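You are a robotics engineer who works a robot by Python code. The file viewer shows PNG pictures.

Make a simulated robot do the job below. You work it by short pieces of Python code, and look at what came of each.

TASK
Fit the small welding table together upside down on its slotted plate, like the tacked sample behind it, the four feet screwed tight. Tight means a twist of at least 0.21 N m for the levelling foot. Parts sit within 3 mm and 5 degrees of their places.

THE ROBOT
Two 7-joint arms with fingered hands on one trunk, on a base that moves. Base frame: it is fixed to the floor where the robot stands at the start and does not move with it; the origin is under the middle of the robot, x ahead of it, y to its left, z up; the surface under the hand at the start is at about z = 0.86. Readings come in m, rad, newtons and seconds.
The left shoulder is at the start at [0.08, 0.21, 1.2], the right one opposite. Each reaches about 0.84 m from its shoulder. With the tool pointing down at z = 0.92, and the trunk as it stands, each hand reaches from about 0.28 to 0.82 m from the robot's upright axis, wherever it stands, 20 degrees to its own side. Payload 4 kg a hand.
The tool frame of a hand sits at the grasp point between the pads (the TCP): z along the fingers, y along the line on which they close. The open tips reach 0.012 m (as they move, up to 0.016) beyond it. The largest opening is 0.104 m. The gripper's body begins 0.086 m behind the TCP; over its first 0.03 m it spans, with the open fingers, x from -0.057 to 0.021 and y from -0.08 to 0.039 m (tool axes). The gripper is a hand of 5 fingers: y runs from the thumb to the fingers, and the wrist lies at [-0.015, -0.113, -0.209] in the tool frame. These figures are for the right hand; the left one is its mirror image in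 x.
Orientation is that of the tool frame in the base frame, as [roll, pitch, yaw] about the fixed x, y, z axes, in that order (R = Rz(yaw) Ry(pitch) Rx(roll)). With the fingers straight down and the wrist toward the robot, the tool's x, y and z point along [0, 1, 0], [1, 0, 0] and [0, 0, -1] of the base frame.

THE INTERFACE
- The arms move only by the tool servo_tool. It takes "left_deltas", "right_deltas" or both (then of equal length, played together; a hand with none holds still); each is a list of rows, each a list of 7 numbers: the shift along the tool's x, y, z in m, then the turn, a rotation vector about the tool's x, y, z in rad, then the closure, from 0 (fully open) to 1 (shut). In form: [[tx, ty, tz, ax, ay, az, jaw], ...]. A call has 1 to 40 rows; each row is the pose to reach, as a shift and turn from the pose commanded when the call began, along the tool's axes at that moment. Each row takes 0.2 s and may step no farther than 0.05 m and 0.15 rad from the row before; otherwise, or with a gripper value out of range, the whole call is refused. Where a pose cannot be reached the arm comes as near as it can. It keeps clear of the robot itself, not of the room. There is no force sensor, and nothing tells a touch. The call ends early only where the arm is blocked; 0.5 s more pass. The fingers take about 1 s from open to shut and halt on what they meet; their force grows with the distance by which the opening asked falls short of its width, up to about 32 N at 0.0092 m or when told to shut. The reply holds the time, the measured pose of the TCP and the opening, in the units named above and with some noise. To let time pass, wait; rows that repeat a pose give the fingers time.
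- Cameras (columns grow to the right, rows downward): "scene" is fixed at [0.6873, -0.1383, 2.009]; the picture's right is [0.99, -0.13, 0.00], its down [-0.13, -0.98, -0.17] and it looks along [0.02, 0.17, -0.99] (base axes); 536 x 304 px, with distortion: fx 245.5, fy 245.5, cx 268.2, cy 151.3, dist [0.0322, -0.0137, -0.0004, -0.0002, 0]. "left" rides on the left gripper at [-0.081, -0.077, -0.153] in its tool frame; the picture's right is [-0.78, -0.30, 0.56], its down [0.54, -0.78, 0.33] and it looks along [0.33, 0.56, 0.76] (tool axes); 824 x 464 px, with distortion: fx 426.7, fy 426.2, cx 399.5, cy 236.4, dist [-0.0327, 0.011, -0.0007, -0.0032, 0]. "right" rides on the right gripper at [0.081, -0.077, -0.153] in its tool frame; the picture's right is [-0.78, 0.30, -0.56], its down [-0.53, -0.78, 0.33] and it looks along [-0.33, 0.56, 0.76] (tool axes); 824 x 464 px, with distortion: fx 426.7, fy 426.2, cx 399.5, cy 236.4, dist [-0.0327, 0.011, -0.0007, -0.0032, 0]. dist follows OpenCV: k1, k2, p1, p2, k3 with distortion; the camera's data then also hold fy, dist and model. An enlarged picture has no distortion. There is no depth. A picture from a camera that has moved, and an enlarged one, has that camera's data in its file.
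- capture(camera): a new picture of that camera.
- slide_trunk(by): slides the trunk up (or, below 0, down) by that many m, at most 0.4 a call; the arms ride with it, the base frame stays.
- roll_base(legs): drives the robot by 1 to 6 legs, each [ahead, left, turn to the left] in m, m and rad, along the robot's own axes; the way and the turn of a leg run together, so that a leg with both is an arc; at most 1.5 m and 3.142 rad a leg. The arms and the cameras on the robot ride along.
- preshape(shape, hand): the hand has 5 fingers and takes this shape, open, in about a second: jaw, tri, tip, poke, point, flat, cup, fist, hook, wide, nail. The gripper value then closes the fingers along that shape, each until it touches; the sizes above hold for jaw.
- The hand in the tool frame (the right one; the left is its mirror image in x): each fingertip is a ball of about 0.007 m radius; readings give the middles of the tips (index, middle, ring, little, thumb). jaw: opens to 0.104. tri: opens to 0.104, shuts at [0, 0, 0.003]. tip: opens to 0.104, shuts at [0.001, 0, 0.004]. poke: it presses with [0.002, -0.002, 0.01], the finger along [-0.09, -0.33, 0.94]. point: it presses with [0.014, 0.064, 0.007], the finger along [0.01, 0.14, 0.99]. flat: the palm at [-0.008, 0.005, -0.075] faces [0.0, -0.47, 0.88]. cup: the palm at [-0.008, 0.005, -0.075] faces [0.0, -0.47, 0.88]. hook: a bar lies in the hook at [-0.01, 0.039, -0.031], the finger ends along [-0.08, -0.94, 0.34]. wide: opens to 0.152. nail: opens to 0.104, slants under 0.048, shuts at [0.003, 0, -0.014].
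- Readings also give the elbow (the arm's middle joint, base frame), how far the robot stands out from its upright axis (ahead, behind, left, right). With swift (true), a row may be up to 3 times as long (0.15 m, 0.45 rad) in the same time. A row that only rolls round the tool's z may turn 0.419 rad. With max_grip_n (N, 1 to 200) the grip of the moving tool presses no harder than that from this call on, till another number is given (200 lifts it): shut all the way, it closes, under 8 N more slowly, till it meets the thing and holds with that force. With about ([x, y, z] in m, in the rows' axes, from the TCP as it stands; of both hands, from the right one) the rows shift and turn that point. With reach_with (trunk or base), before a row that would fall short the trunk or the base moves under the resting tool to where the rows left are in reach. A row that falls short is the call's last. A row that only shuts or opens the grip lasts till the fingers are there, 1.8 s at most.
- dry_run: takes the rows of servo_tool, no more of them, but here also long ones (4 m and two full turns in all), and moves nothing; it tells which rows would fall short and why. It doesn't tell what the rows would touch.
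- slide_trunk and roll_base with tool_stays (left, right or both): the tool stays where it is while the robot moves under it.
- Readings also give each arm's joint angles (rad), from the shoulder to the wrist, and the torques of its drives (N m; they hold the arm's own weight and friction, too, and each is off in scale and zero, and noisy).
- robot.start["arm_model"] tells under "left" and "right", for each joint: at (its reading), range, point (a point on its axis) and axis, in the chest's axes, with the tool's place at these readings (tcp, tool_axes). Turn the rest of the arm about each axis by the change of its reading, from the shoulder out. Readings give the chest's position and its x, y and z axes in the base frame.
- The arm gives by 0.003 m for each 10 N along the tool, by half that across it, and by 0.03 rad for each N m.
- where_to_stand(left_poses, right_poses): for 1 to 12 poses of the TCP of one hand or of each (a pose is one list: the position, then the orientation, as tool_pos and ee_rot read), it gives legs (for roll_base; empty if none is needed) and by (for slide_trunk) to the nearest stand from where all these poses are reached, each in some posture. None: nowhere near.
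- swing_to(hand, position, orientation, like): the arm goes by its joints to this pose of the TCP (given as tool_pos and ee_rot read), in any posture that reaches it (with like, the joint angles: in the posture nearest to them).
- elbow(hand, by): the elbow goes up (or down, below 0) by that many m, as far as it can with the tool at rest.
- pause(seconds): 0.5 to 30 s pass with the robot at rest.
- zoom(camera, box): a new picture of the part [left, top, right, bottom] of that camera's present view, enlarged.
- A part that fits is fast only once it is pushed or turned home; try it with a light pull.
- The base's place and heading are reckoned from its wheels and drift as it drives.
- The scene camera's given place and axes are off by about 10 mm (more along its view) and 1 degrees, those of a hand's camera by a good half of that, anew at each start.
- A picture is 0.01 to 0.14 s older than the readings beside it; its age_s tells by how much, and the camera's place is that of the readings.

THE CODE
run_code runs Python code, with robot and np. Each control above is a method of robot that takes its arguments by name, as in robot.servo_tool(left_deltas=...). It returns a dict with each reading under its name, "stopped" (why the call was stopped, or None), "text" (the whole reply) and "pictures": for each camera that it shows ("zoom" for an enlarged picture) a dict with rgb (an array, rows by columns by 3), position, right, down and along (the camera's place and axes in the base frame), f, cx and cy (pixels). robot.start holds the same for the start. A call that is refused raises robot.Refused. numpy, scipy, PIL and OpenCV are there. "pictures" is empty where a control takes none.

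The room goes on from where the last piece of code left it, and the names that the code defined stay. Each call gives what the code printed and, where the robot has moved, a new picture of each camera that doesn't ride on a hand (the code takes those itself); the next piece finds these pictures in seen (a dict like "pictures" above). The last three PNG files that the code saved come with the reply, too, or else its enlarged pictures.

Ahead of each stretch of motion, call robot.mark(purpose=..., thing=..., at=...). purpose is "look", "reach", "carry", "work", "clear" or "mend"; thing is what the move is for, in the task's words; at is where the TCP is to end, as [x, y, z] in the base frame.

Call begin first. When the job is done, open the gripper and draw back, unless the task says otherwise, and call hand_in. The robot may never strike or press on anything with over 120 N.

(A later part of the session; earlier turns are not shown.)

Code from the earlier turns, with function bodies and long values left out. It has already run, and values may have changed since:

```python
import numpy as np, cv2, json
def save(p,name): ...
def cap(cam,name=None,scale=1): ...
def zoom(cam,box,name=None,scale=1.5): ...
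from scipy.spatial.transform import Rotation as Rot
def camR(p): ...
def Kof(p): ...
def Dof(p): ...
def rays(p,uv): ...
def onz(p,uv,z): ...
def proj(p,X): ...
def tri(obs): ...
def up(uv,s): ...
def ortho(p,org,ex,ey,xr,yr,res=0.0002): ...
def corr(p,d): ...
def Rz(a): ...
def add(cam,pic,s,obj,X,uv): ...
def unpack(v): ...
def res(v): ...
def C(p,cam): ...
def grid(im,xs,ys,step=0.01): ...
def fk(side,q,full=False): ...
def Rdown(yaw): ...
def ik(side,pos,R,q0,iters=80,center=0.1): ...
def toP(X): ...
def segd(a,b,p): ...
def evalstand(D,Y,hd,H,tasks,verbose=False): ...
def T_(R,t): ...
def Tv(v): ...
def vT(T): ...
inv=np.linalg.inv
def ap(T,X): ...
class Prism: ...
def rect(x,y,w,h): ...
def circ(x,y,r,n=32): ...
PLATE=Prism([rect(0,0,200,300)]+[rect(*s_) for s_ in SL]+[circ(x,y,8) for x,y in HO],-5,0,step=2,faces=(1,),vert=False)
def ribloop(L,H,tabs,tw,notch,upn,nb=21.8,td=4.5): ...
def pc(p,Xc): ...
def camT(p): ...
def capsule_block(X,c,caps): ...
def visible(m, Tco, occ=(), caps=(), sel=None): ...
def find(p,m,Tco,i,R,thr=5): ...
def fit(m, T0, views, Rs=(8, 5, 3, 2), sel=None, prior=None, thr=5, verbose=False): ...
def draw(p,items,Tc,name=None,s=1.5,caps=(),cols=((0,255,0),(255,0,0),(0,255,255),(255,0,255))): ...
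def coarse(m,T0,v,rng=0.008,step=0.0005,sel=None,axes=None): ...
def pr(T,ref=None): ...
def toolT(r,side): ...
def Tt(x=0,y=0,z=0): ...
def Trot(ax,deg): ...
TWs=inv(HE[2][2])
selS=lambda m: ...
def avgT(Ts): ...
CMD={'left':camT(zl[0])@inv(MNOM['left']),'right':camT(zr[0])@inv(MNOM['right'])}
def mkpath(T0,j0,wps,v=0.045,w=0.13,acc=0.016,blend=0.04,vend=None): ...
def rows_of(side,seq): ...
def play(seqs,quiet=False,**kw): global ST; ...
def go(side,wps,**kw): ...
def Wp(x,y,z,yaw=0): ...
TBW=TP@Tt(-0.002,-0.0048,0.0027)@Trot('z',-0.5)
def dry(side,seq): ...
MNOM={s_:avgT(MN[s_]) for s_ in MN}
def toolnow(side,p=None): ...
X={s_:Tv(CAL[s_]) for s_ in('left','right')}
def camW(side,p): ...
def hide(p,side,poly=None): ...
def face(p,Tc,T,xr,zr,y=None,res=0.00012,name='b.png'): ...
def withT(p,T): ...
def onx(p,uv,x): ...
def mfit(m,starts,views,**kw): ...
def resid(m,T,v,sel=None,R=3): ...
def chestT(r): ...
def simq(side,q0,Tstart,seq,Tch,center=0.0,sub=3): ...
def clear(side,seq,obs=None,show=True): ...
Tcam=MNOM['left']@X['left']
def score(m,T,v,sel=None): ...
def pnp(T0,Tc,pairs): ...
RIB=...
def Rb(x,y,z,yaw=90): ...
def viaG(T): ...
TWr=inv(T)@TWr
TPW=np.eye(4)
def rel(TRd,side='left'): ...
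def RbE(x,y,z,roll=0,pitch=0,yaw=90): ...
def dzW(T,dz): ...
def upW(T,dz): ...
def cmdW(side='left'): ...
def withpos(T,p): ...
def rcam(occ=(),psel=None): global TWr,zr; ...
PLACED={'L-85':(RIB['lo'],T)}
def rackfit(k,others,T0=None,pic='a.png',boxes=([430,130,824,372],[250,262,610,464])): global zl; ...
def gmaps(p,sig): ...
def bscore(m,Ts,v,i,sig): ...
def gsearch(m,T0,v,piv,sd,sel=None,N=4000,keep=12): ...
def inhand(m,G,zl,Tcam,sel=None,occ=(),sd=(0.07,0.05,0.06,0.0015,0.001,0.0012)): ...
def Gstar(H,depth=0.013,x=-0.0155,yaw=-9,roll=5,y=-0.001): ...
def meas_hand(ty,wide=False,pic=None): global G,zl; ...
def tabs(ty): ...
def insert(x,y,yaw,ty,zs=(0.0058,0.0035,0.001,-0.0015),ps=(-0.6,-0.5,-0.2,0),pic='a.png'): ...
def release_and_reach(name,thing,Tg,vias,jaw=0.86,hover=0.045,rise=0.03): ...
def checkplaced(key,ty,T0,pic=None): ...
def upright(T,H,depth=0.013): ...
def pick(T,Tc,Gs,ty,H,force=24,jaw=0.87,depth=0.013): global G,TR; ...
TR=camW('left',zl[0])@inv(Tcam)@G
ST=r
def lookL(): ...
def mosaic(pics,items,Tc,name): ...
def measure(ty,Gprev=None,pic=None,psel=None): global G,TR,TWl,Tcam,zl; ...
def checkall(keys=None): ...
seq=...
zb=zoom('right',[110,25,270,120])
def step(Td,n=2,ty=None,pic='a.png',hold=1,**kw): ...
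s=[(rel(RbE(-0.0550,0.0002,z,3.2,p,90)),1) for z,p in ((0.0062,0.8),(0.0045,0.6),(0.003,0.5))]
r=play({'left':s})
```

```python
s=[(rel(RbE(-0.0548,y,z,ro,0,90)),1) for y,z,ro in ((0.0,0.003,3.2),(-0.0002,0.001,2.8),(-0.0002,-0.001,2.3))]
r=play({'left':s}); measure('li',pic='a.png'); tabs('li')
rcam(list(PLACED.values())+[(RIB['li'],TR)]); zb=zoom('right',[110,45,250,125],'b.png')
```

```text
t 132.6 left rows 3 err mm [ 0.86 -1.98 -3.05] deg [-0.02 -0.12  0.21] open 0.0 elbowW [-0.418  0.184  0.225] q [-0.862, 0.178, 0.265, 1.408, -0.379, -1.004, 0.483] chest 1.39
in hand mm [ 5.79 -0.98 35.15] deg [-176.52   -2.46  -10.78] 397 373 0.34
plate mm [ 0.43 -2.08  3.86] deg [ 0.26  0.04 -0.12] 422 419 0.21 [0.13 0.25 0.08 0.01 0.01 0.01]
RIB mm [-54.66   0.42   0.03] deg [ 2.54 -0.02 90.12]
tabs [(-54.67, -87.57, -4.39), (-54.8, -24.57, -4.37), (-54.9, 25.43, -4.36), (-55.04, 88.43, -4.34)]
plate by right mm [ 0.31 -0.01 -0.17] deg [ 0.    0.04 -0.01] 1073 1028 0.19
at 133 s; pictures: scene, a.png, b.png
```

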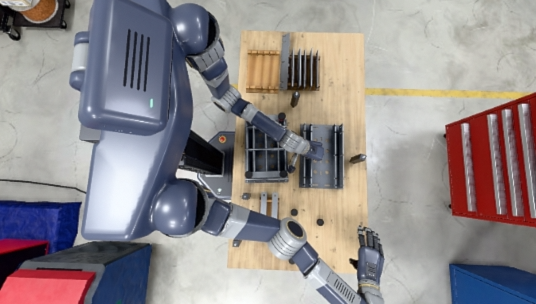

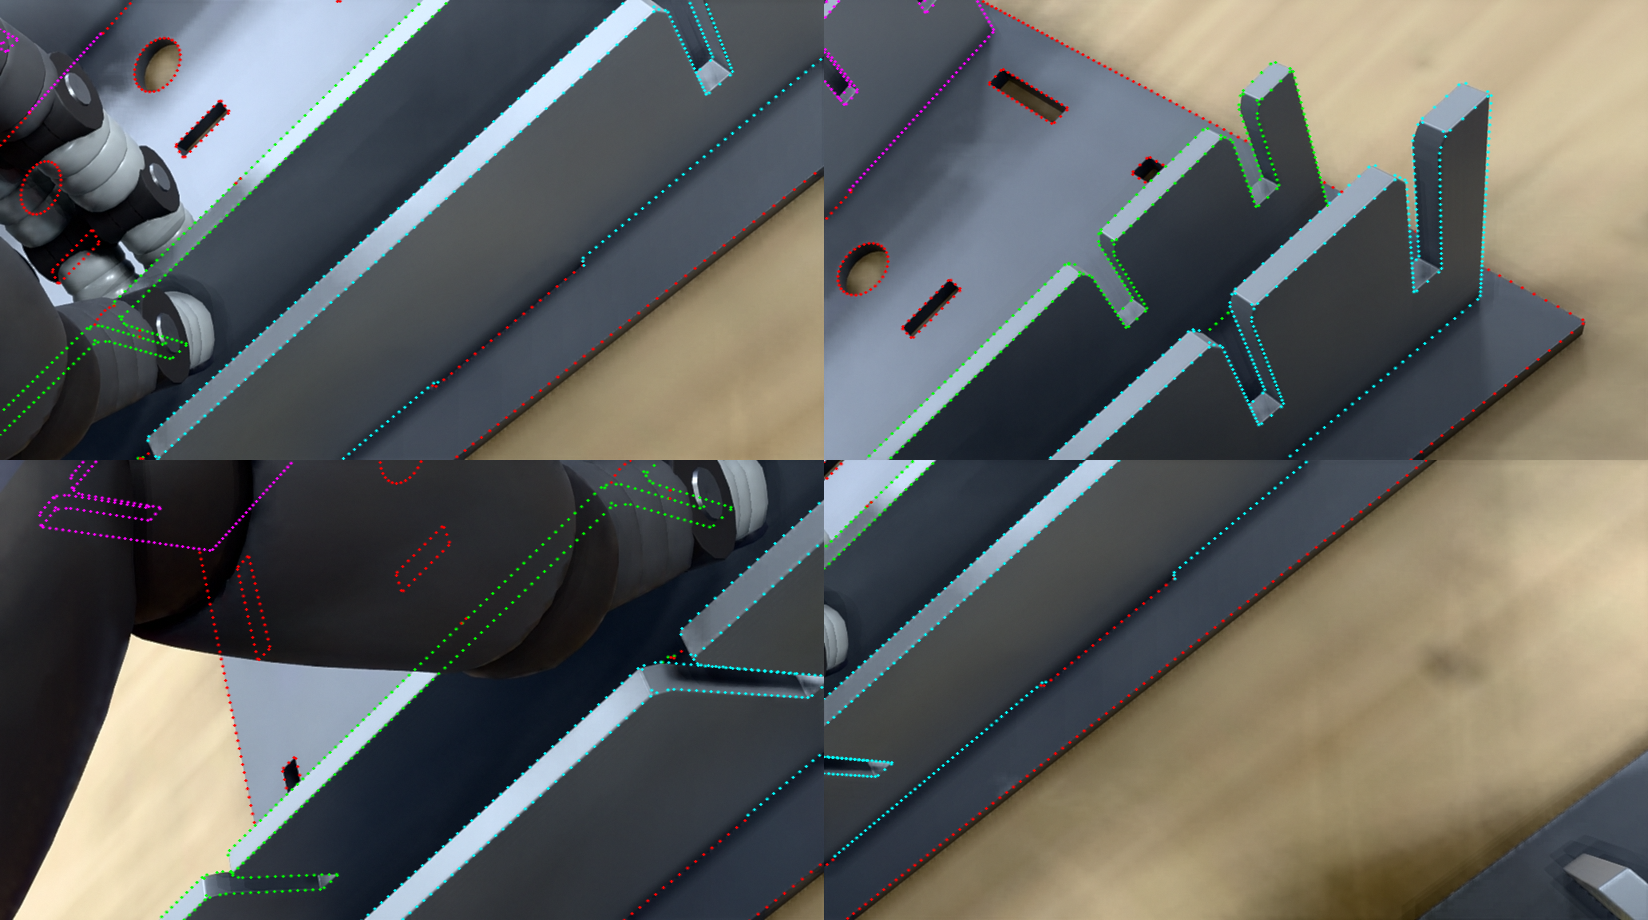

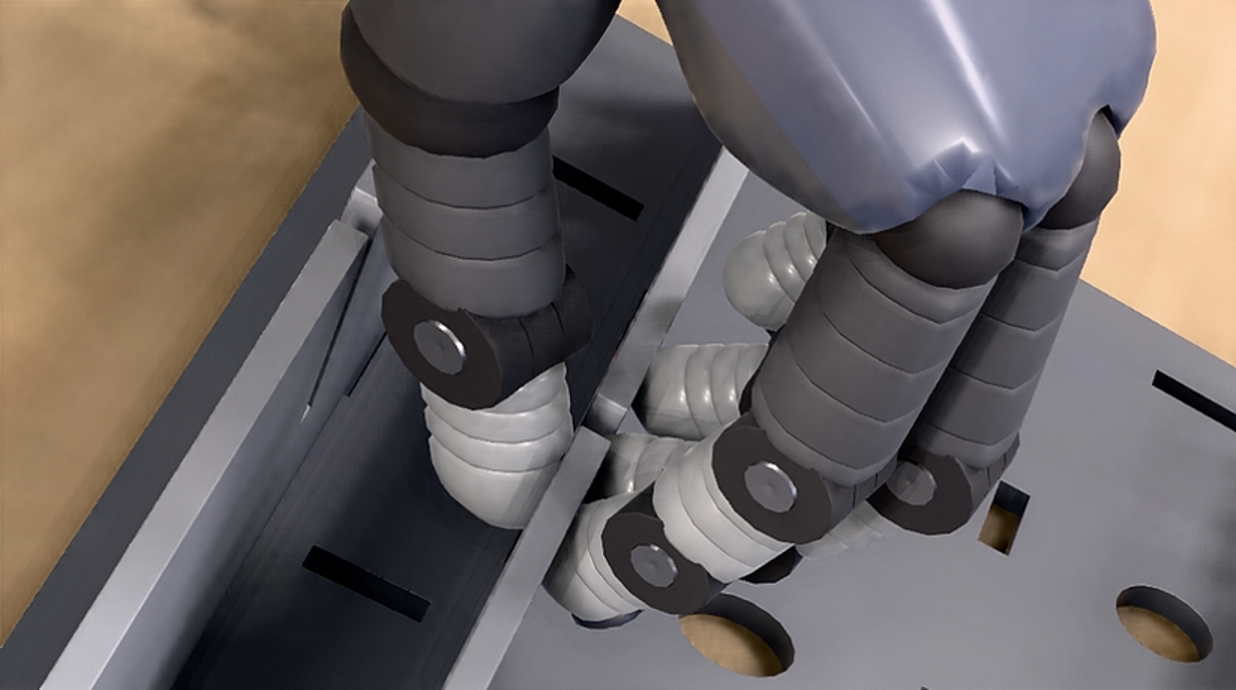

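```python
PLACED['L-55']=(RIB['li'],RbE(-0.0548,0.0004,0,0,0,90.1))
T0=CMD['left']
robot.mark(purpose='clear',thing='inner long rib',at=[float(a) for a in upW(T0,0.06)[:3,3]])
r=play({'left':[(T0,0.95),(upW(T0,0.001),0.905),(upW(T0,0.007),0.905),(upW(T0,0.020),0.9),(upW(T0,0.04),0.87),(upW(T0,0.06),0.85)]},quiet=True); print(r['left_fingertips'])
checkall()
zs2=zoom('scene',[245,28,334,78.5]);zs3=zoom('scene',[245,58,334,108.5])
# fallen rib: notch edge down toward -x
th=np.radians(32); R0_=np.array([[0,1,0],[0,0,0],[-np.cos(th),0,-np.sin(th)]]); R0_[1]=np.cross(R0_[2],R0_[0]); TF0=T_(R0_.T,[-0.166,0.448,0.021])
v=dict(pics=[zs2,zs3],T=TWs)
TF,info=mfit(RIB['li'],gsearch(RIB['li'],TF0,v,np.array([0,0,0.022]),(0.06,0.004,0.008,0.003,0.002,0.002)),[v],Rs=(4,3,2,2)); print(pr(TF),info)
print(ap(TF,np.array([[-.145,0,0],[.145,0,0],[-.145,0,.044],[.145,0,.044]])))
draw(zs2,[(RIB['li'],TF)],TWs,'a.png',2.5);draw(zs3,[(RIB['li'],TF)],TWs,'b.png',2.5);
```

```text
[[-0.0061, 0.015, 0.0045], [0.0104, 0.0153, 0.0039], [0.0283, 0.0141, 0.0002], [0.043, 0.0169, -0.0119], [0.0002, -0.0162, 0.003]]
plate by right mm [-0.04  0.08  0.06] deg [-0.01 -0.03 -0.  ] 1115 1074 0.19
L-85 mm [-85.02  -0.45   0.03] deg [-0.04 -0.03 90.27] 695 647 0.14
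L+55 mm [54.9   0.32  0.09] deg [ 0.12 -0.   90.25] 695 676 0.13
L+85 mm [85.12  0.51 -0.24] deg [ 0.04  0.   89.96] 767 750 0.24
L-55 mm [-54.85   0.28  -0.  ] deg [-0.06  0.   90.1 ] 614 544 0.14
mm [-165.44  460.68   19.4 ] deg [-126.11   -0.     89.12] {'n': 1153, 'inl': 1013, 'sg': np.float64(0.35), 'sd': array([1.55, 0.83, 1.25, 0.49, 0.81, 0.53])}
[[-0.1677  0.3157  0.0194]
 [-0.1632  0.6057  0.0194]
 [-0.2032  0.3162 -0.0065]
 [-0.1988  0.6062 -0.0065]]
at 135 s; pictures: scene, a.png, b.png
```

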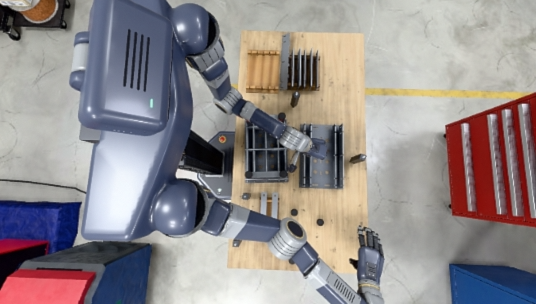

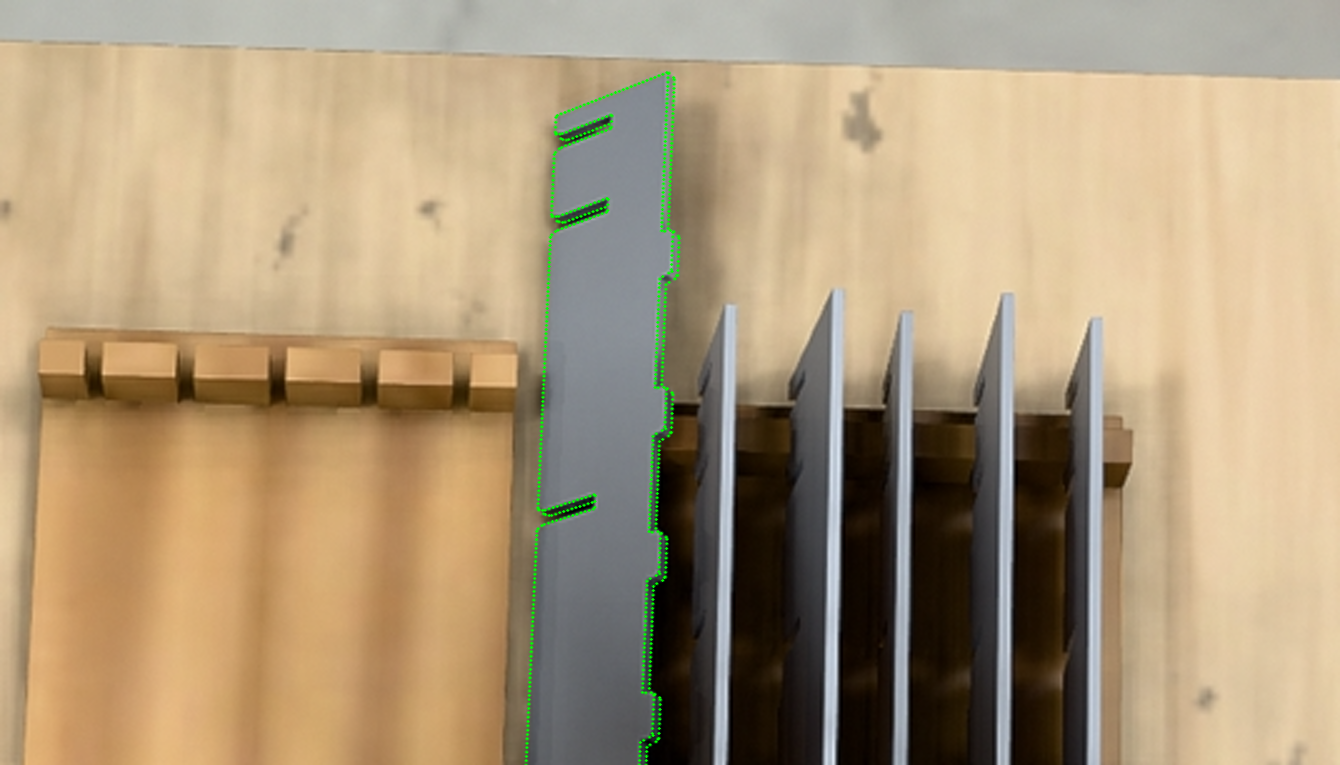

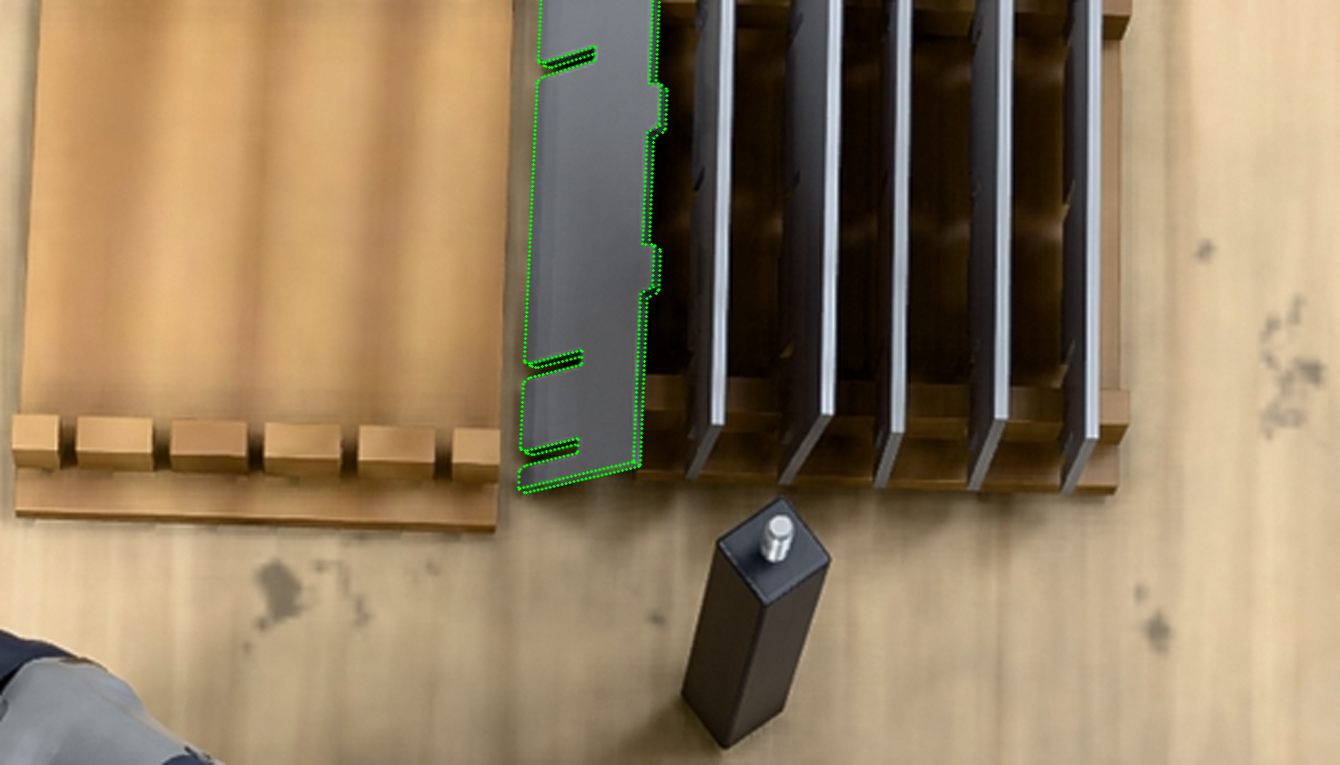

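```python
def jawof(w): return 1-w/0.104
def tipy(w): return w/2+0.0075
def camPose(Cx,Cz,w,lean,y=0.569,yaw=-10):
    R=Rot.from_euler('y',lean,degrees=True).as_matrix()@Rdown(np.radians(yaw))
    return T_(R,np.array([Cx,y,Cz])-R@[-0.006,tipy(w),0.004])
P0=camPose(-0.150,0.055,0.032,15); print(pr(P0), ap(P0,np.array([[0,-tipy(.032),.003],[0.011,tipy(.032),.004],[0.027,tipy(.032),0],[0.043,tipy(.032)+.002,-.012]])))
robot.mark(purpose='mend',thing='dropped inner long rib',at=[float(a) for a in (TBW@P0)[:3,3]])
c0=cmdW()
seq=go('left',[(TBW@withpos(c0,[-0.045,0.12,0.17]),0.8),(TBW@Wp(-0.08,0.36,0.18,-10),0.72),(TBW@upW(P0,0.06),jawof(0.032)),(TBW@P0,jawof(0.032))],blend=0.06,vend=0.012); clear('left',seq)
r=play({'left':seq+[seq[-1]]}); print(r['left_fingertips'])
L7=cap('left','a.png',1.5)
zl=[hide(zoom('left',b),'left') for b in ([400,150,700,400],[560,20,824,260])]; Tc=camW('left',zl[0]); v=dict(pics=zl,T=Tc)
TF0=Tt(0,-0.0015,0.0045)@TF
TFl,info=mfit(RIB['li'],gsearch(RIB['li'],TF0,v,np.array([0,0,0.022]),(0.03,0.006,0.008,0.002,0.002,0.002)),[v],Rs=(6,4,3,2,2)); print(pr(TFl),info)
print(ap(TFl,np.array([[.11,0,0],[.11,0,.044]])), pr(Tc@inv(Tcam),cmdW()))
draw(zl[0],[(RIB['li'],TFl)],Tc,'b.png');
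```

```text
mm [-170.31  578.99   64.58] deg [-165.22    2.58   80.33] [[-0.1934  0.5831  0.0677]
 [-0.1471  0.5857  0.0542]
 [-0.1434  0.6015  0.0574]
 [-0.1357  0.6169  0.0677]]
rows 19 min clear 0.087 at 0 min margin 0.22 end q [ 0.72  0.7   0.71  0.98 -0.04 -1.55 -1.47] elbow [-0.294  0.322  0.283]
t 139.8 left rows 20 err mm [-0.9   1.41  0.38] deg [0.1  0.03 0.12] open 0.0293 elbowW [-0.293  0.319  0.281] q [0.71, 0.684, 0.709, 1.005, -0.031, -1.564, -1.466] chest 1.3893
[[-0.0061, 0.0218, 0.0044], [0.0117, 0.0225, 0.0042], [0.0279, 0.0237, 0.0012], [0.0421, 0.0258, -0.0121], [-0.0007, -0.0228, 0.0034]]
mm [-165.43  457.68   24.31] deg [-126.36   -0.25   89.02] {'n': 720, 'inl': 701, 'sg': np.float64(0.32), 'sd': array([0.71, 0.3 , 0.55, 0.02, 0.06, 0.03])}
[[-0.1635  0.5677  0.0248]
 [-0.199   0.5684 -0.0013]] mm [0.1  0.08 0.68] deg [0.09 0.03 0.16]
at 140 s; pictures: scene, a.png, b.png
```

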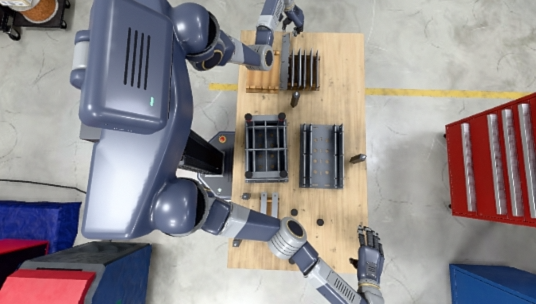

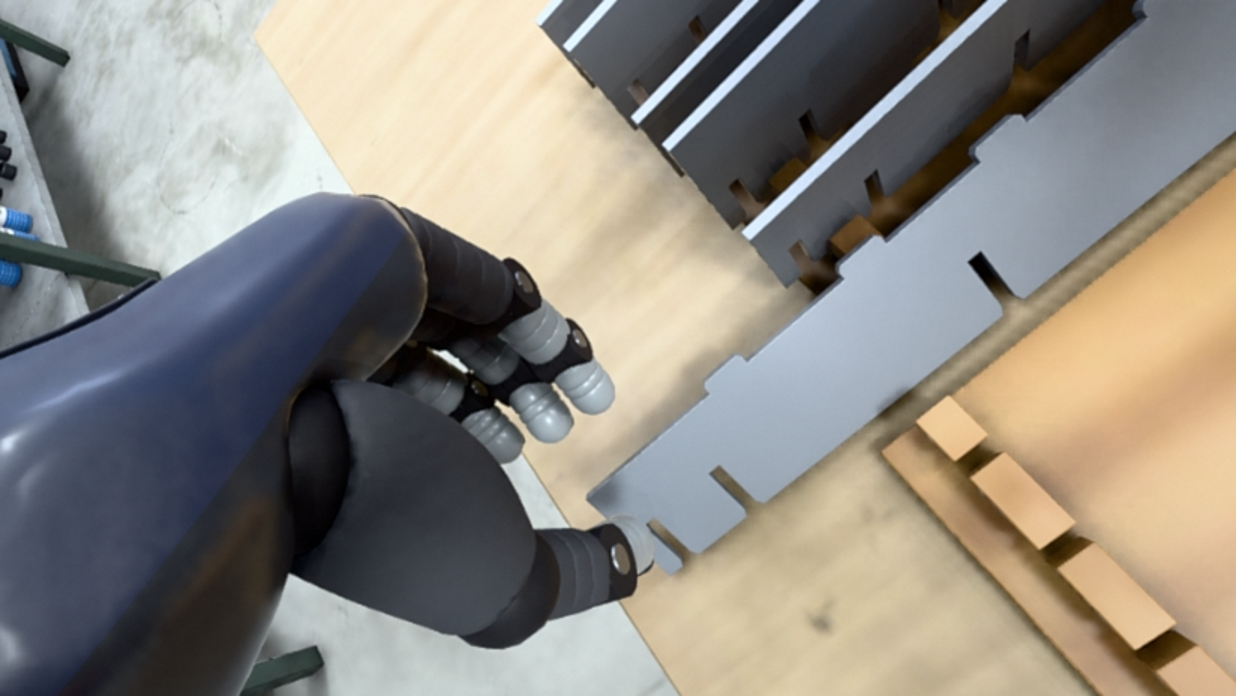

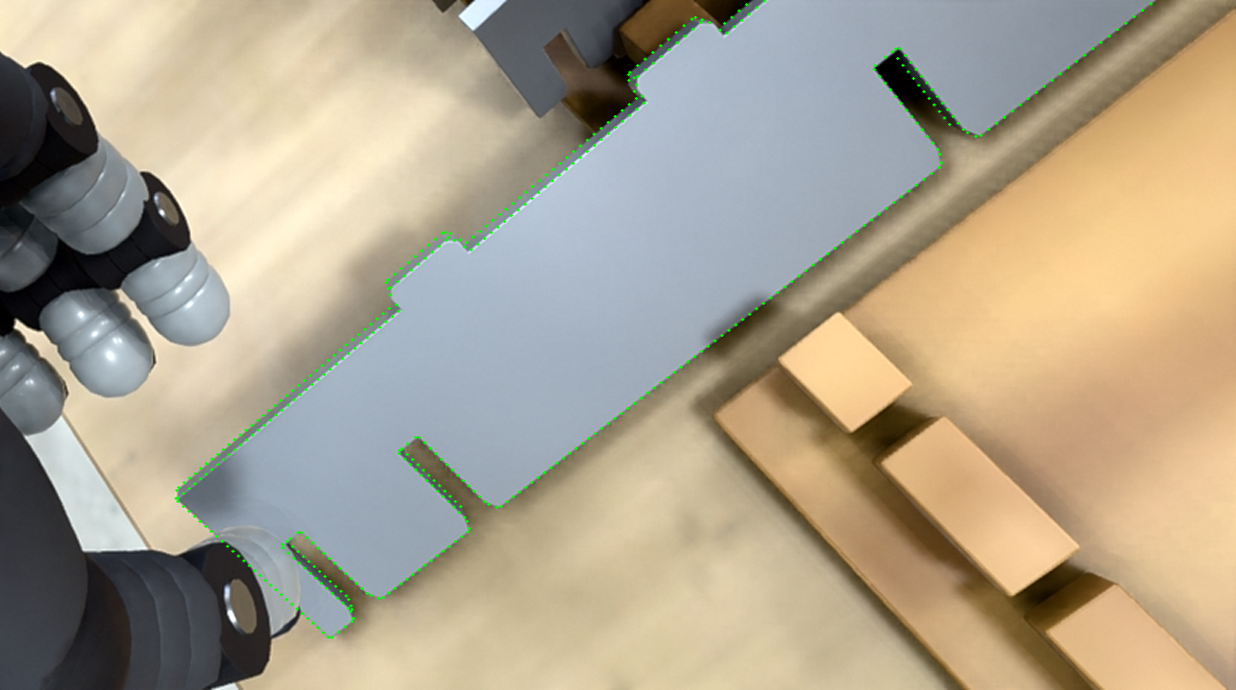

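```python
w_=0.032; j_=jawof(w_)
wps=[(-0.150,0.040,15),(-0.150,0.024,15),(-0.1505,0.012,15),(-0.154,0.0085,15),(-0.160,0.0082,15),(-0.1655,0.0098,15),(-0.1715,0.0136,14),(-0.1762,0.016,13),(-0.1804,0.0185,12),(-0.1853,0.022,10)]
r=play({'left':[(TBW@camPose(x,z,w_,l),j_) for x,z,l in wps]}); print(r['left_fingertips'])
L7=cap('left','a.png',1.5)
def fallenfit(T0,sd=(0.12,0.006,0.015,0.002,0.003,0.002)):
    global zl,Tc
    zl=[hide(zoom('left',b),'left') for b in ([380,170,680,420],[520,10,824,260])]; Tc=camW('left',zl[0]); v=dict(pics=zl,T=Tc)
    T,info=mfit(RIB['li'],gsearch(RIB['li'],T0,v,np.array([0,0,0.035]),sd),[v],Rs=(6,4,3,2,2)); print(pr(T),info)
    print(ap(T,np.array([[.11,0,0],[.11,0,.044],[-.145,0,.044]]))); draw(zl[0],[(RIB['li'],T)],Tc,'b.png'); return T
TF1=fallenfit(Tt(-0.004,0,0)@TFl@Tt(0,0,0.044)@Trot('x',-29)@Tt(0,0,-0.044))
```

```text
t 142.3 left rows 10 err mm [0.06 0.24 1.05] deg [ 0.21  0.01 -0.01] open 0.029 elbowW [-0.32   0.316  0.266] q [0.782, 0.59, 0.754, 1.016, 0.082, -1.522, -1.616] chest 1.3893
[[-0.006, 0.0235, 0.0051], [0.0117, 0.0225, 0.0042], [0.0279, 0.0237, 0.0012], [0.0421, 0.0258, -0.0121], [-0.0007, -0.0228, 0.0034]]
mm [-183.32  458.72   35.73] deg [-148.2    -0.08   91.96] {'n': 440, 'inl': 408, 'sg': np.float64(0.36), 'sd': array([0.74, 0.63, 0.81, 0.03, 0.06, 0.04])}
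[[-0.1871  0.5687  0.0359]
 [-0.2103  0.5679 -0.0015]
 [-0.2015  0.3131 -0.0019]]
at 142 s; pictures: scene, a.png, b.png
```

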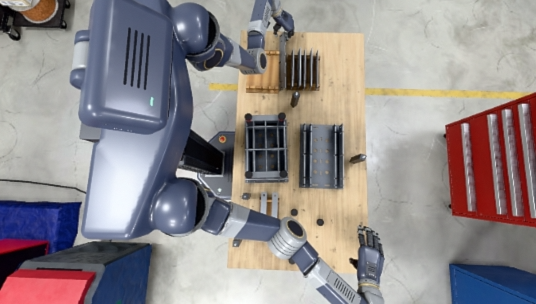

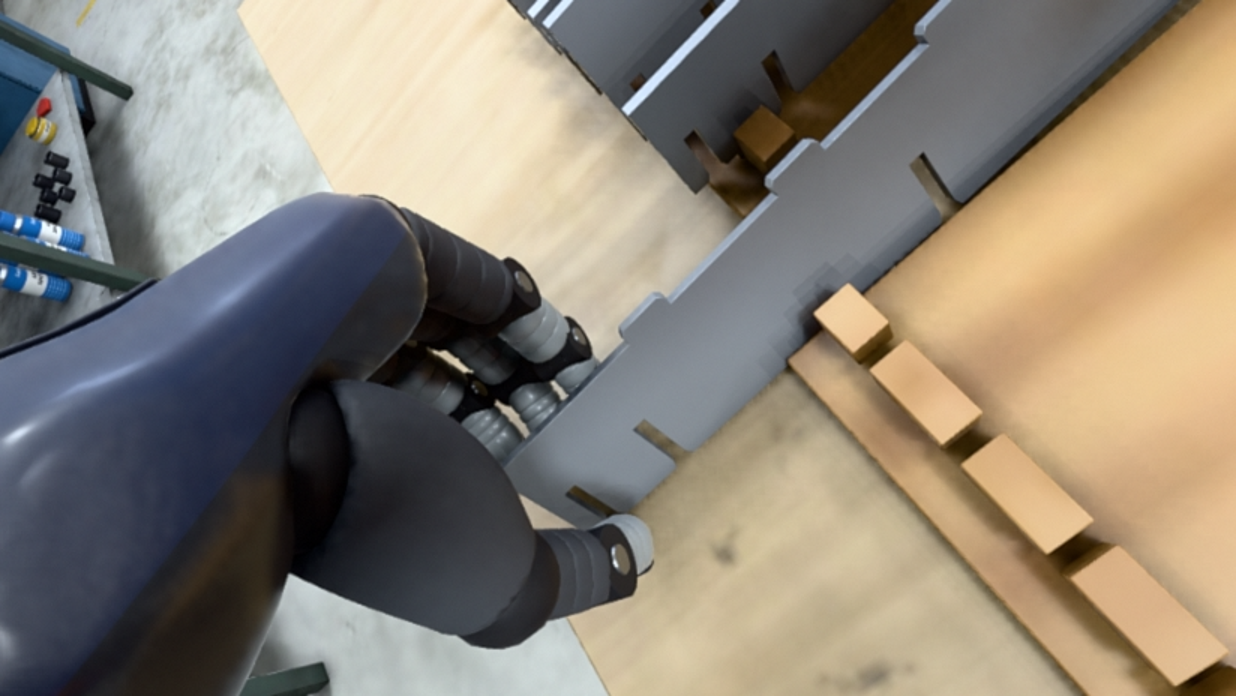

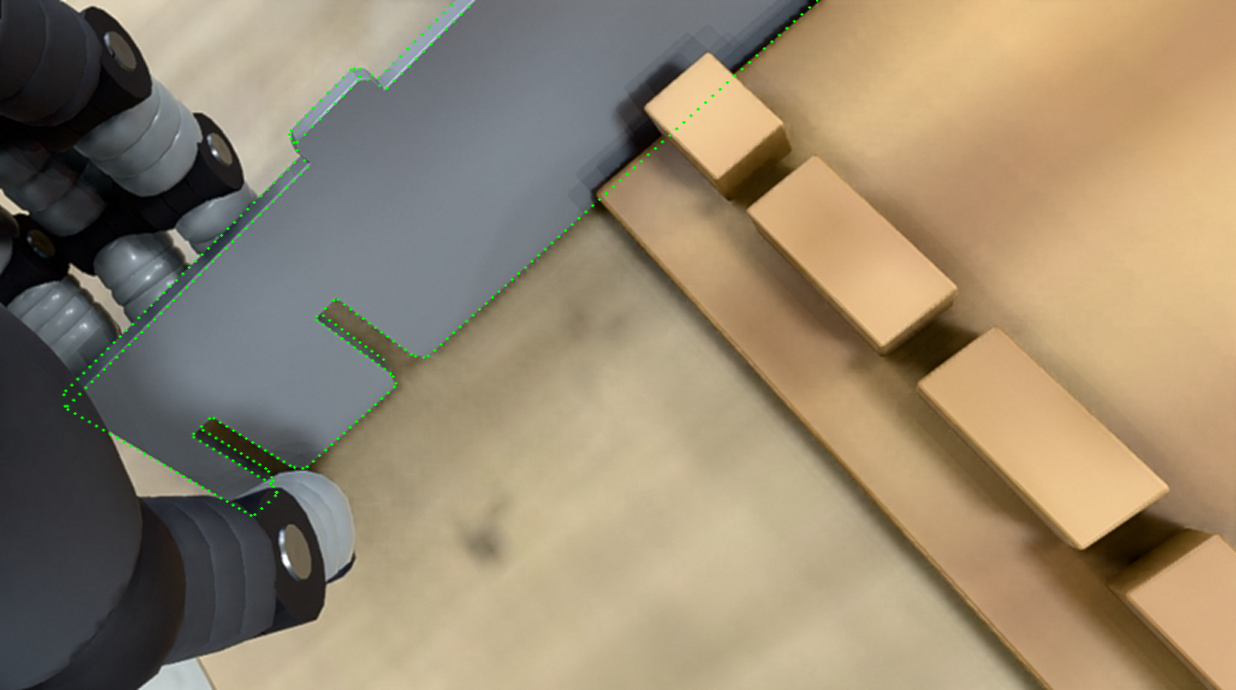

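```python
import inspect, time
names=[k for k,v in globals().items() if callable(v) and getattr(v,'__module__',None) in ('__main__',None,globals().get('__name__'))]
print(names)
p=cap('left','a.png',1.5)
```

```text
['save', 'zoom', 'cap', 'camR', 'Kof', 'Dof', 'rays', 'onz', 'proj', 'tri', 'up', 'ortho', 'corr', 'Rz', 'add', 'unpack', 'res', 'C', 'grid', 'fk', 'Rdown', 'ik', 'toP', 'segd', 'evalstand', 'T_', 'Tv', 'vT', 'ap', 'rect', 'circ', 'ribloop', 'pc', 'camT', 'capsule_block', 'visible', 'find', 'fit', 'draw', 'coarse', 'pr', 'toolT', 'Tt', 'Trot', 'selS', 'avgT', 'mkpath', 'rows_of', 'play', 'go', 'Wp', 'dry', 'sel', 'toolnow', 'camW', 'hide', 'face', 'withT', 'onx', 'lookL', 'mfit', 'resid', 'chestT', 'simq', 'clear', 'score', 'pnp', 'Rb', 'viaG', 'inhand', 'measure', 'rel', 'meas_hand', 'RbE', 'dzW', 'Gstar', 'upW', 'cmdW', 'withpos', 'rcam', 'rackfit', 'pick', 'gmaps', 'bscore', 'gsearch', 'tabs', 'step', 'insert', 'release_and_reach', 'checkplaced', 'upright', 'mosaic', 'checkall', 'jawof', 'tipy', 'camPose', 'fallenfit']
at 142 s; pictures: a.png
```

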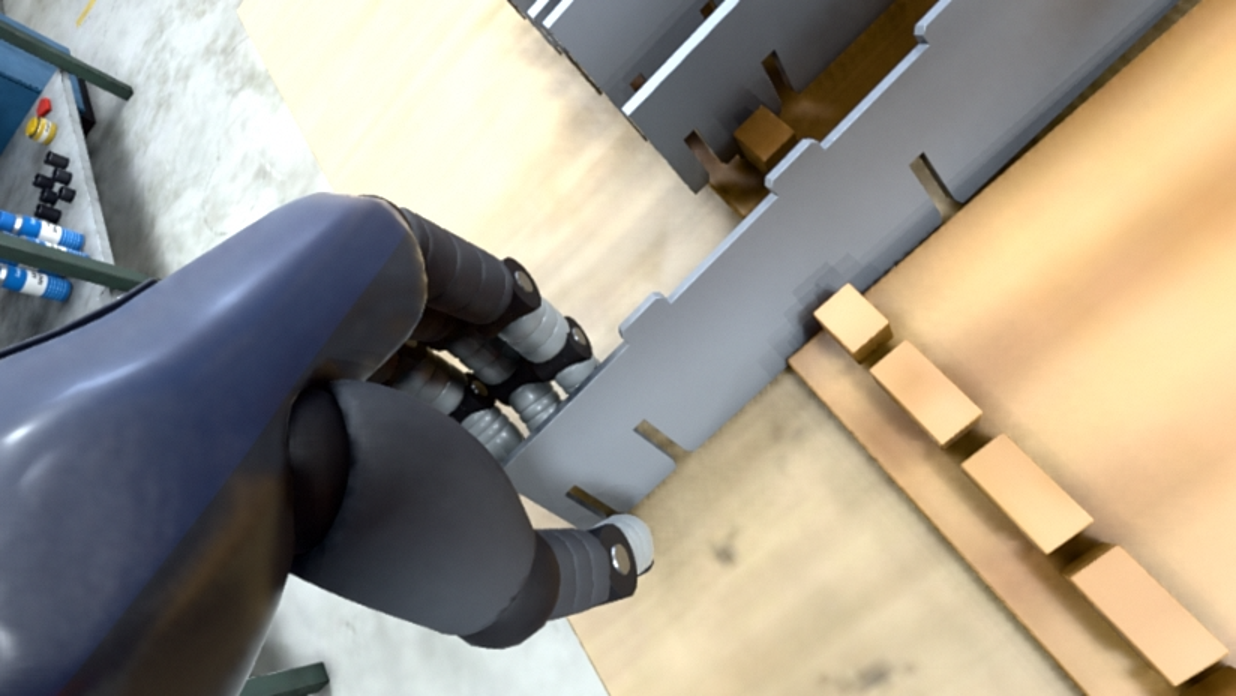

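```python
robot.mark(purpose='mend',thing='dropped long rib',at=[float(a) for a in (TBW@camPose(-0.196,0.027,0.032,2))[:3,3]])
seq=go('left',[(TBW@camPose(-0.1918,0.0253,0.032,5),j_),(TBW@camPose(-0.195,0.0268,0.032,2),j_)],v=0.005,acc=0.003,w=0.04)
print(len(seq)); play({'left':seq})
T0=TF1.copy(); piv=np.array([0,0,0.044])
T0=TF1@Tt(*piv)@Trot('x',-20)@Tt(*(-piv)); print(pr(T0))
TF2=fallenfit(T0,sd=(0.15,0.006,0.015,0.002,0.003,0.002))
p=cap('left','a.png',1.5)
```

```text
5
t 143.9 left rows 5 err mm [-0.59  0.59 -0.45] deg [ 0.01  0.06 -0.04] open 0.0301 elbowW [-0.329  0.315  0.261] q [0.826, 0.555, 0.813, 1.051, 0.213, -1.557, -1.733] chest 1.3893
mm [-197.5   458.22   41.4 ] deg [-168.2    -0.08   91.96]
mm [-198.46  459.25   40.26] deg [-169.74   -0.2    91.91] {'n': 401, 'inl': 360, 'sg': np.float64(0.33), 'sd': array([0.56, 0.57, 0.5 , 0.03, 0.05, 0.05])}
[[-0.2021  0.5692  0.0406]
 [-0.21    0.5691 -0.0026]
 [-0.2015  0.3142 -0.0036]]
at 144 s; pictures: scene, b.png, a.png
```

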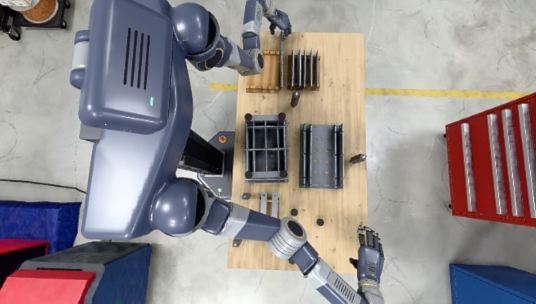

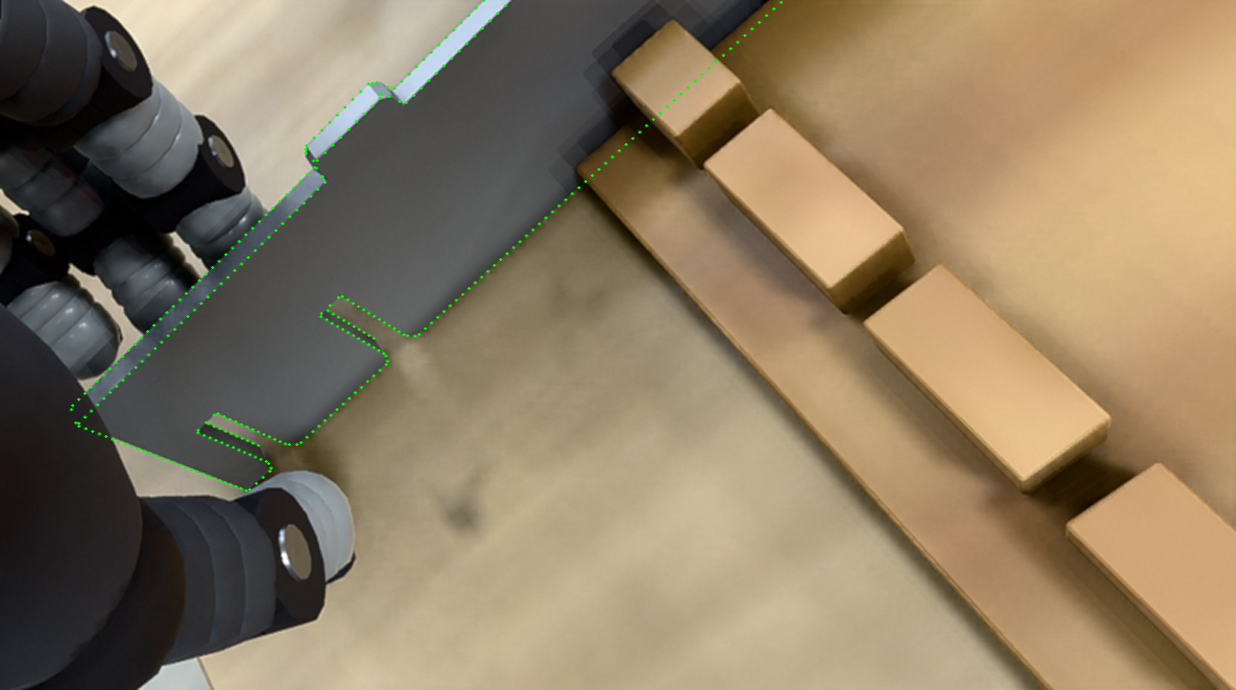

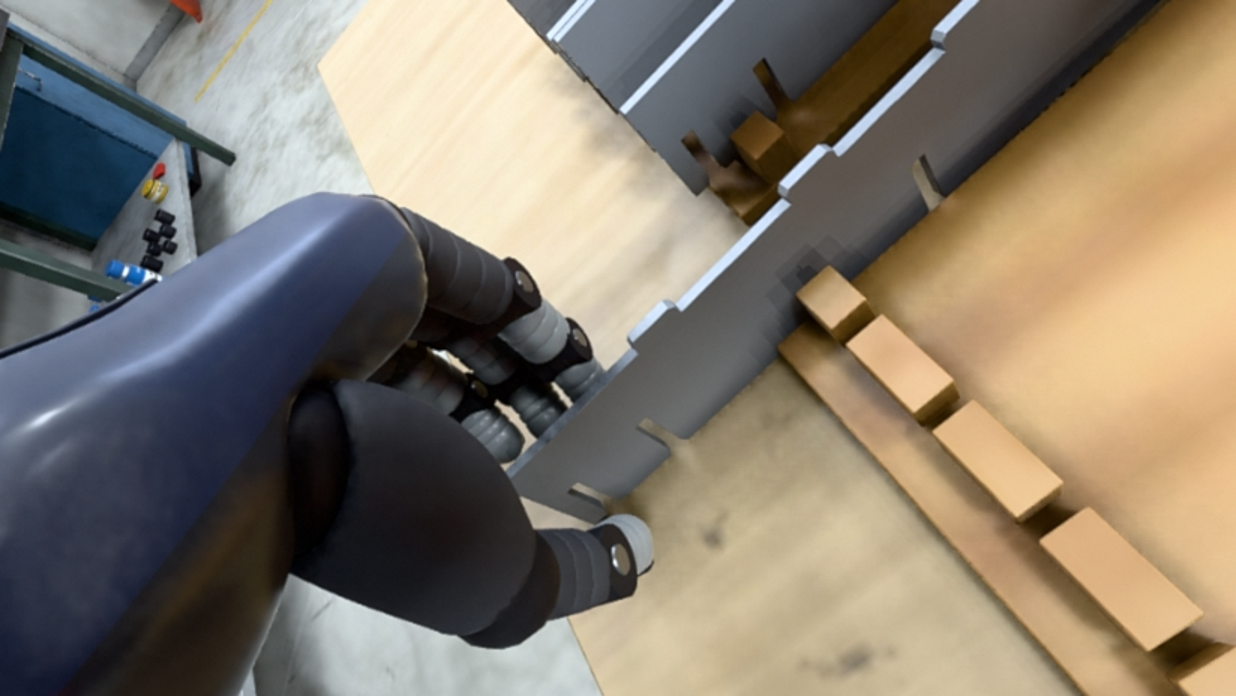

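```python
seq=go('left',[(TBW@camPose(-0.1995,0.028,0.032,0),j_)],v=0.002,acc=0.002,w=0.04)
print(len(seq)); play({'left':seq})
T0=TF2@Tt(*piv)@Trot('x',-9)@Tt(*(-piv)); print(pr(T0))
TF3=fallenfit(T0,sd=(0.1,0.006,0.015,0.002,0.003,0.002))
p=cap('left','a.png',1.5)
```

```text
4
t 145.1 left rows 4 err mm [-0.38  0.09 -0.4 ] deg [0.21 0.17 0.01] open 0.0297 elbowW [-0.33   0.314  0.259] q [0.841, 0.545, 0.826, 1.056, 0.243, -1.571, -1.765] chest 1.3893
mm [-205.32  459.02   40.95] deg [-178.74   -0.2    91.91]
mm [-206.3   458.14   40.77] deg [-179.75   -0.29   92.01] {'n': 403, 'inl': 335, 'sg': np.float64(0.46), 'sd': array([0.77, 0.97, 0.65, 0.04, 0.06, 0.09])}
[[-0.2102  0.5681  0.0413]
 [-0.2103  0.5683 -0.0027]
 [-0.2014  0.3134 -0.004 ]]
at 146 s; pictures: scene, b.png, a.png
```

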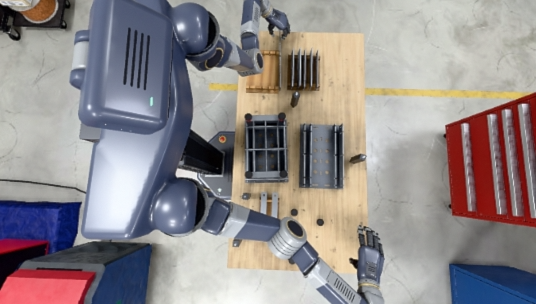

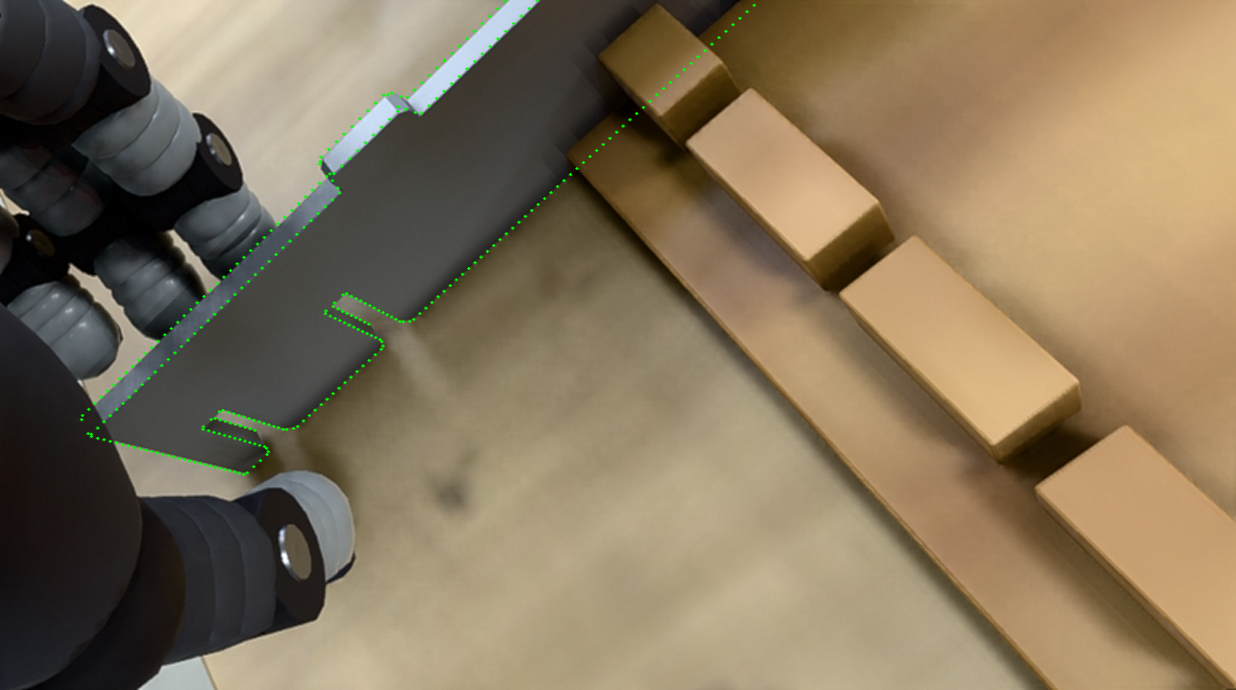

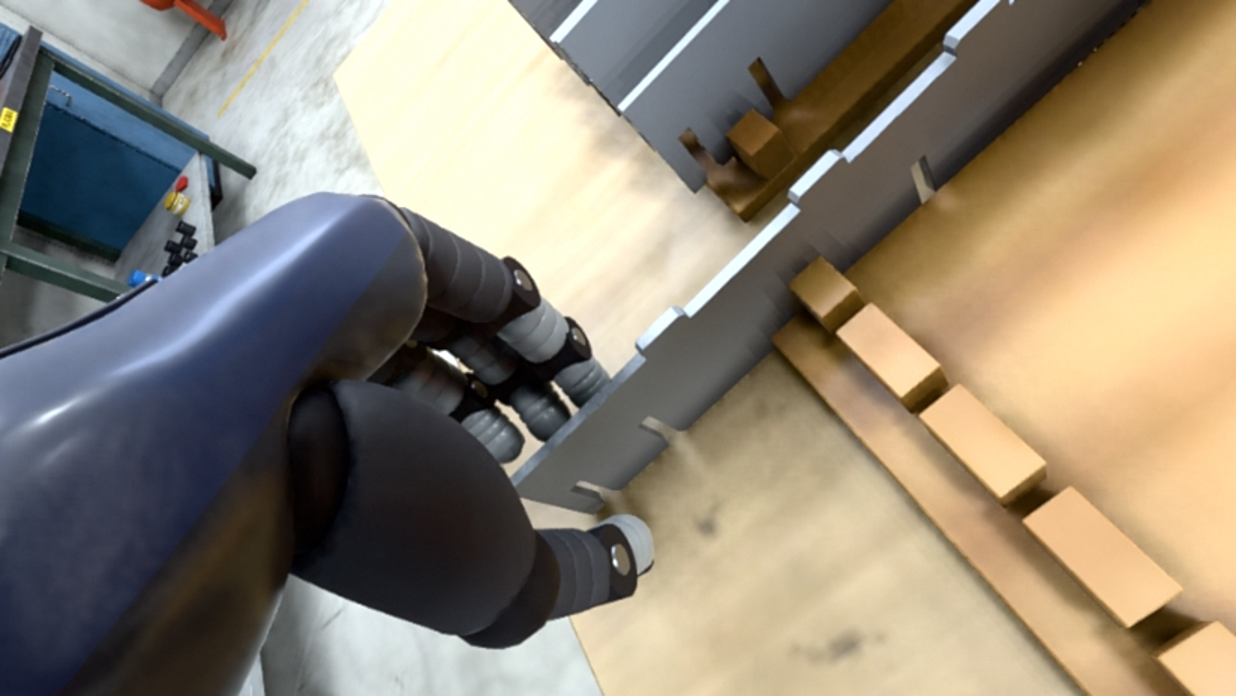

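```python
FLIP=Tt(0,0,0.044)@Trot('x',180)
TU=TF3@FLIP; print(pr(TU))
Gs=Gstar(0.044,depth=0.012,x=0.001,yaw=-10,roll=5,y=-0.001)
Tg=TU@inv(Gs); print(pr(Tg),pr(cmdW()))
w1=TU@Tt(0.095,0,0.008)@inv(Gs); w2=TU@Tt(0.025,0,0.008)@inv(Gs)
robot.mark(purpose='mend',thing='dropped long rib',at=[float(a) for a in (TBW@Tg)[:3,3]])
seq=go('left',[(TBW@w1,j_),(TBW@w2,0.74),(TBW@Tg,0.78)],v=0.025,acc=0.008,blend=0.012)
o=clear('left',seq)
for T,j in seq: print(pr(inv(TU)@inv(TBW)@T),round(j,2))
```

```text
mm [-206.5   458.36   -3.23] deg [ 0.25 -0.29 92.01]
mm [-205.58  457.03   31.83] deg [175.37  -1.11  82.04] mm [-221.6   578.99   32.  ] deg [180.   0.  80.]
rows 9 min clear 0.114 at 6 min margin 0.44 end q [ 0.35  0.06  0.9   1.5   0.67 -1.41 -1.47] elbow [-0.426  0.2    0.222]
mm [117.71   9.5   35.67] deg [179.1    0.08 -11.75] 0.69
mm [108.22   5.44  38.61] deg [177.51  -0.31 -11.05] 0.69
mm [92.38  0.21 42.4 ] deg [175.08  -0.87  -9.96] 0.69
mm [71.7  -0.72 43.07] deg [175.08  -0.87  -9.96] 0.71
mm [50.74 -0.72 43.07] deg [175.08  -0.87  -9.96] 0.72
mm [29.81 -0.72 42.84] deg [175.08  -0.87  -9.96] 0.74
mm [12.88 -0.72 39.57] deg [175.08  -0.87  -9.96] 0.76
mm [ 2.66 -0.72 36.3 ] deg [175.08  -0.87  -9.96] 0.77
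mm [-1.17 -0.72 35.07] deg [175.08  -0.87  -9.96] 0.78
at 146 s; pictures: none, as the robot has not moved
```

```python
play({'left':seq})
G=inv(cmdW())@TU; Tcam=MNOM['left']@X['left']
info=meas_hand('li',pic=None) if False else None
zl=lookL(); Tc=camW('left',zl[0]); v=dict(pics=zl,T=Tc)
TF4,info=mfit(RIB['li'],gsearch(RIB['li'],TF3,v,np.array([0,0,0.035]),(0.03,0.006,0.015,0.002,0.002,0.002)),[v],Rs=(6,4,3,2,2)); print(pr(TF4),info)
print('in tool',pr(Tcam@inv(Tc)@TF4@FLIP),'want',pr(Gs))
mosaic(zl,[(RIB['li'],TF4)],Tc,'b.png'); p=cap('left','a.png',1.5); print(ST['left_fingertips'])
```

```text
t 148.5 left rows 9 err mm [1.04 0.03 0.26] deg [-0.05  0.02  0.22] open 0.0232 elbowW [-0.425  0.201  0.222] q [0.321, 0.065, 0.932, 1.497, 0.672, -1.419, -1.482] chest 1.3893
mm [-207.43  459.41   41.38] deg [-179.95   -0.25   91.9 ] {'n': 600, 'inl': 539, 'sg': np.float64(0.3), 'sd': array([0.32, 0.21, 0.14, 0.02, 0.02, 0.02])}
in tool mm [-0.44 -4.28 34.3 ] deg [-175.26   -0.03  -10.16] want mm [ 0.5  -3.92 34.88] deg [-175.    0.  -10.]
[[-0.0059, 0.0188, 0.0041], [0.0111, 0.0175, 0.0044], [0.0284, 0.0187, 0.0012], [0.0432, 0.0222, -0.0118], [0.0001, -0.0189, 0.0028]]
at 149 s; pictures: scene, b.png, a.png
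```

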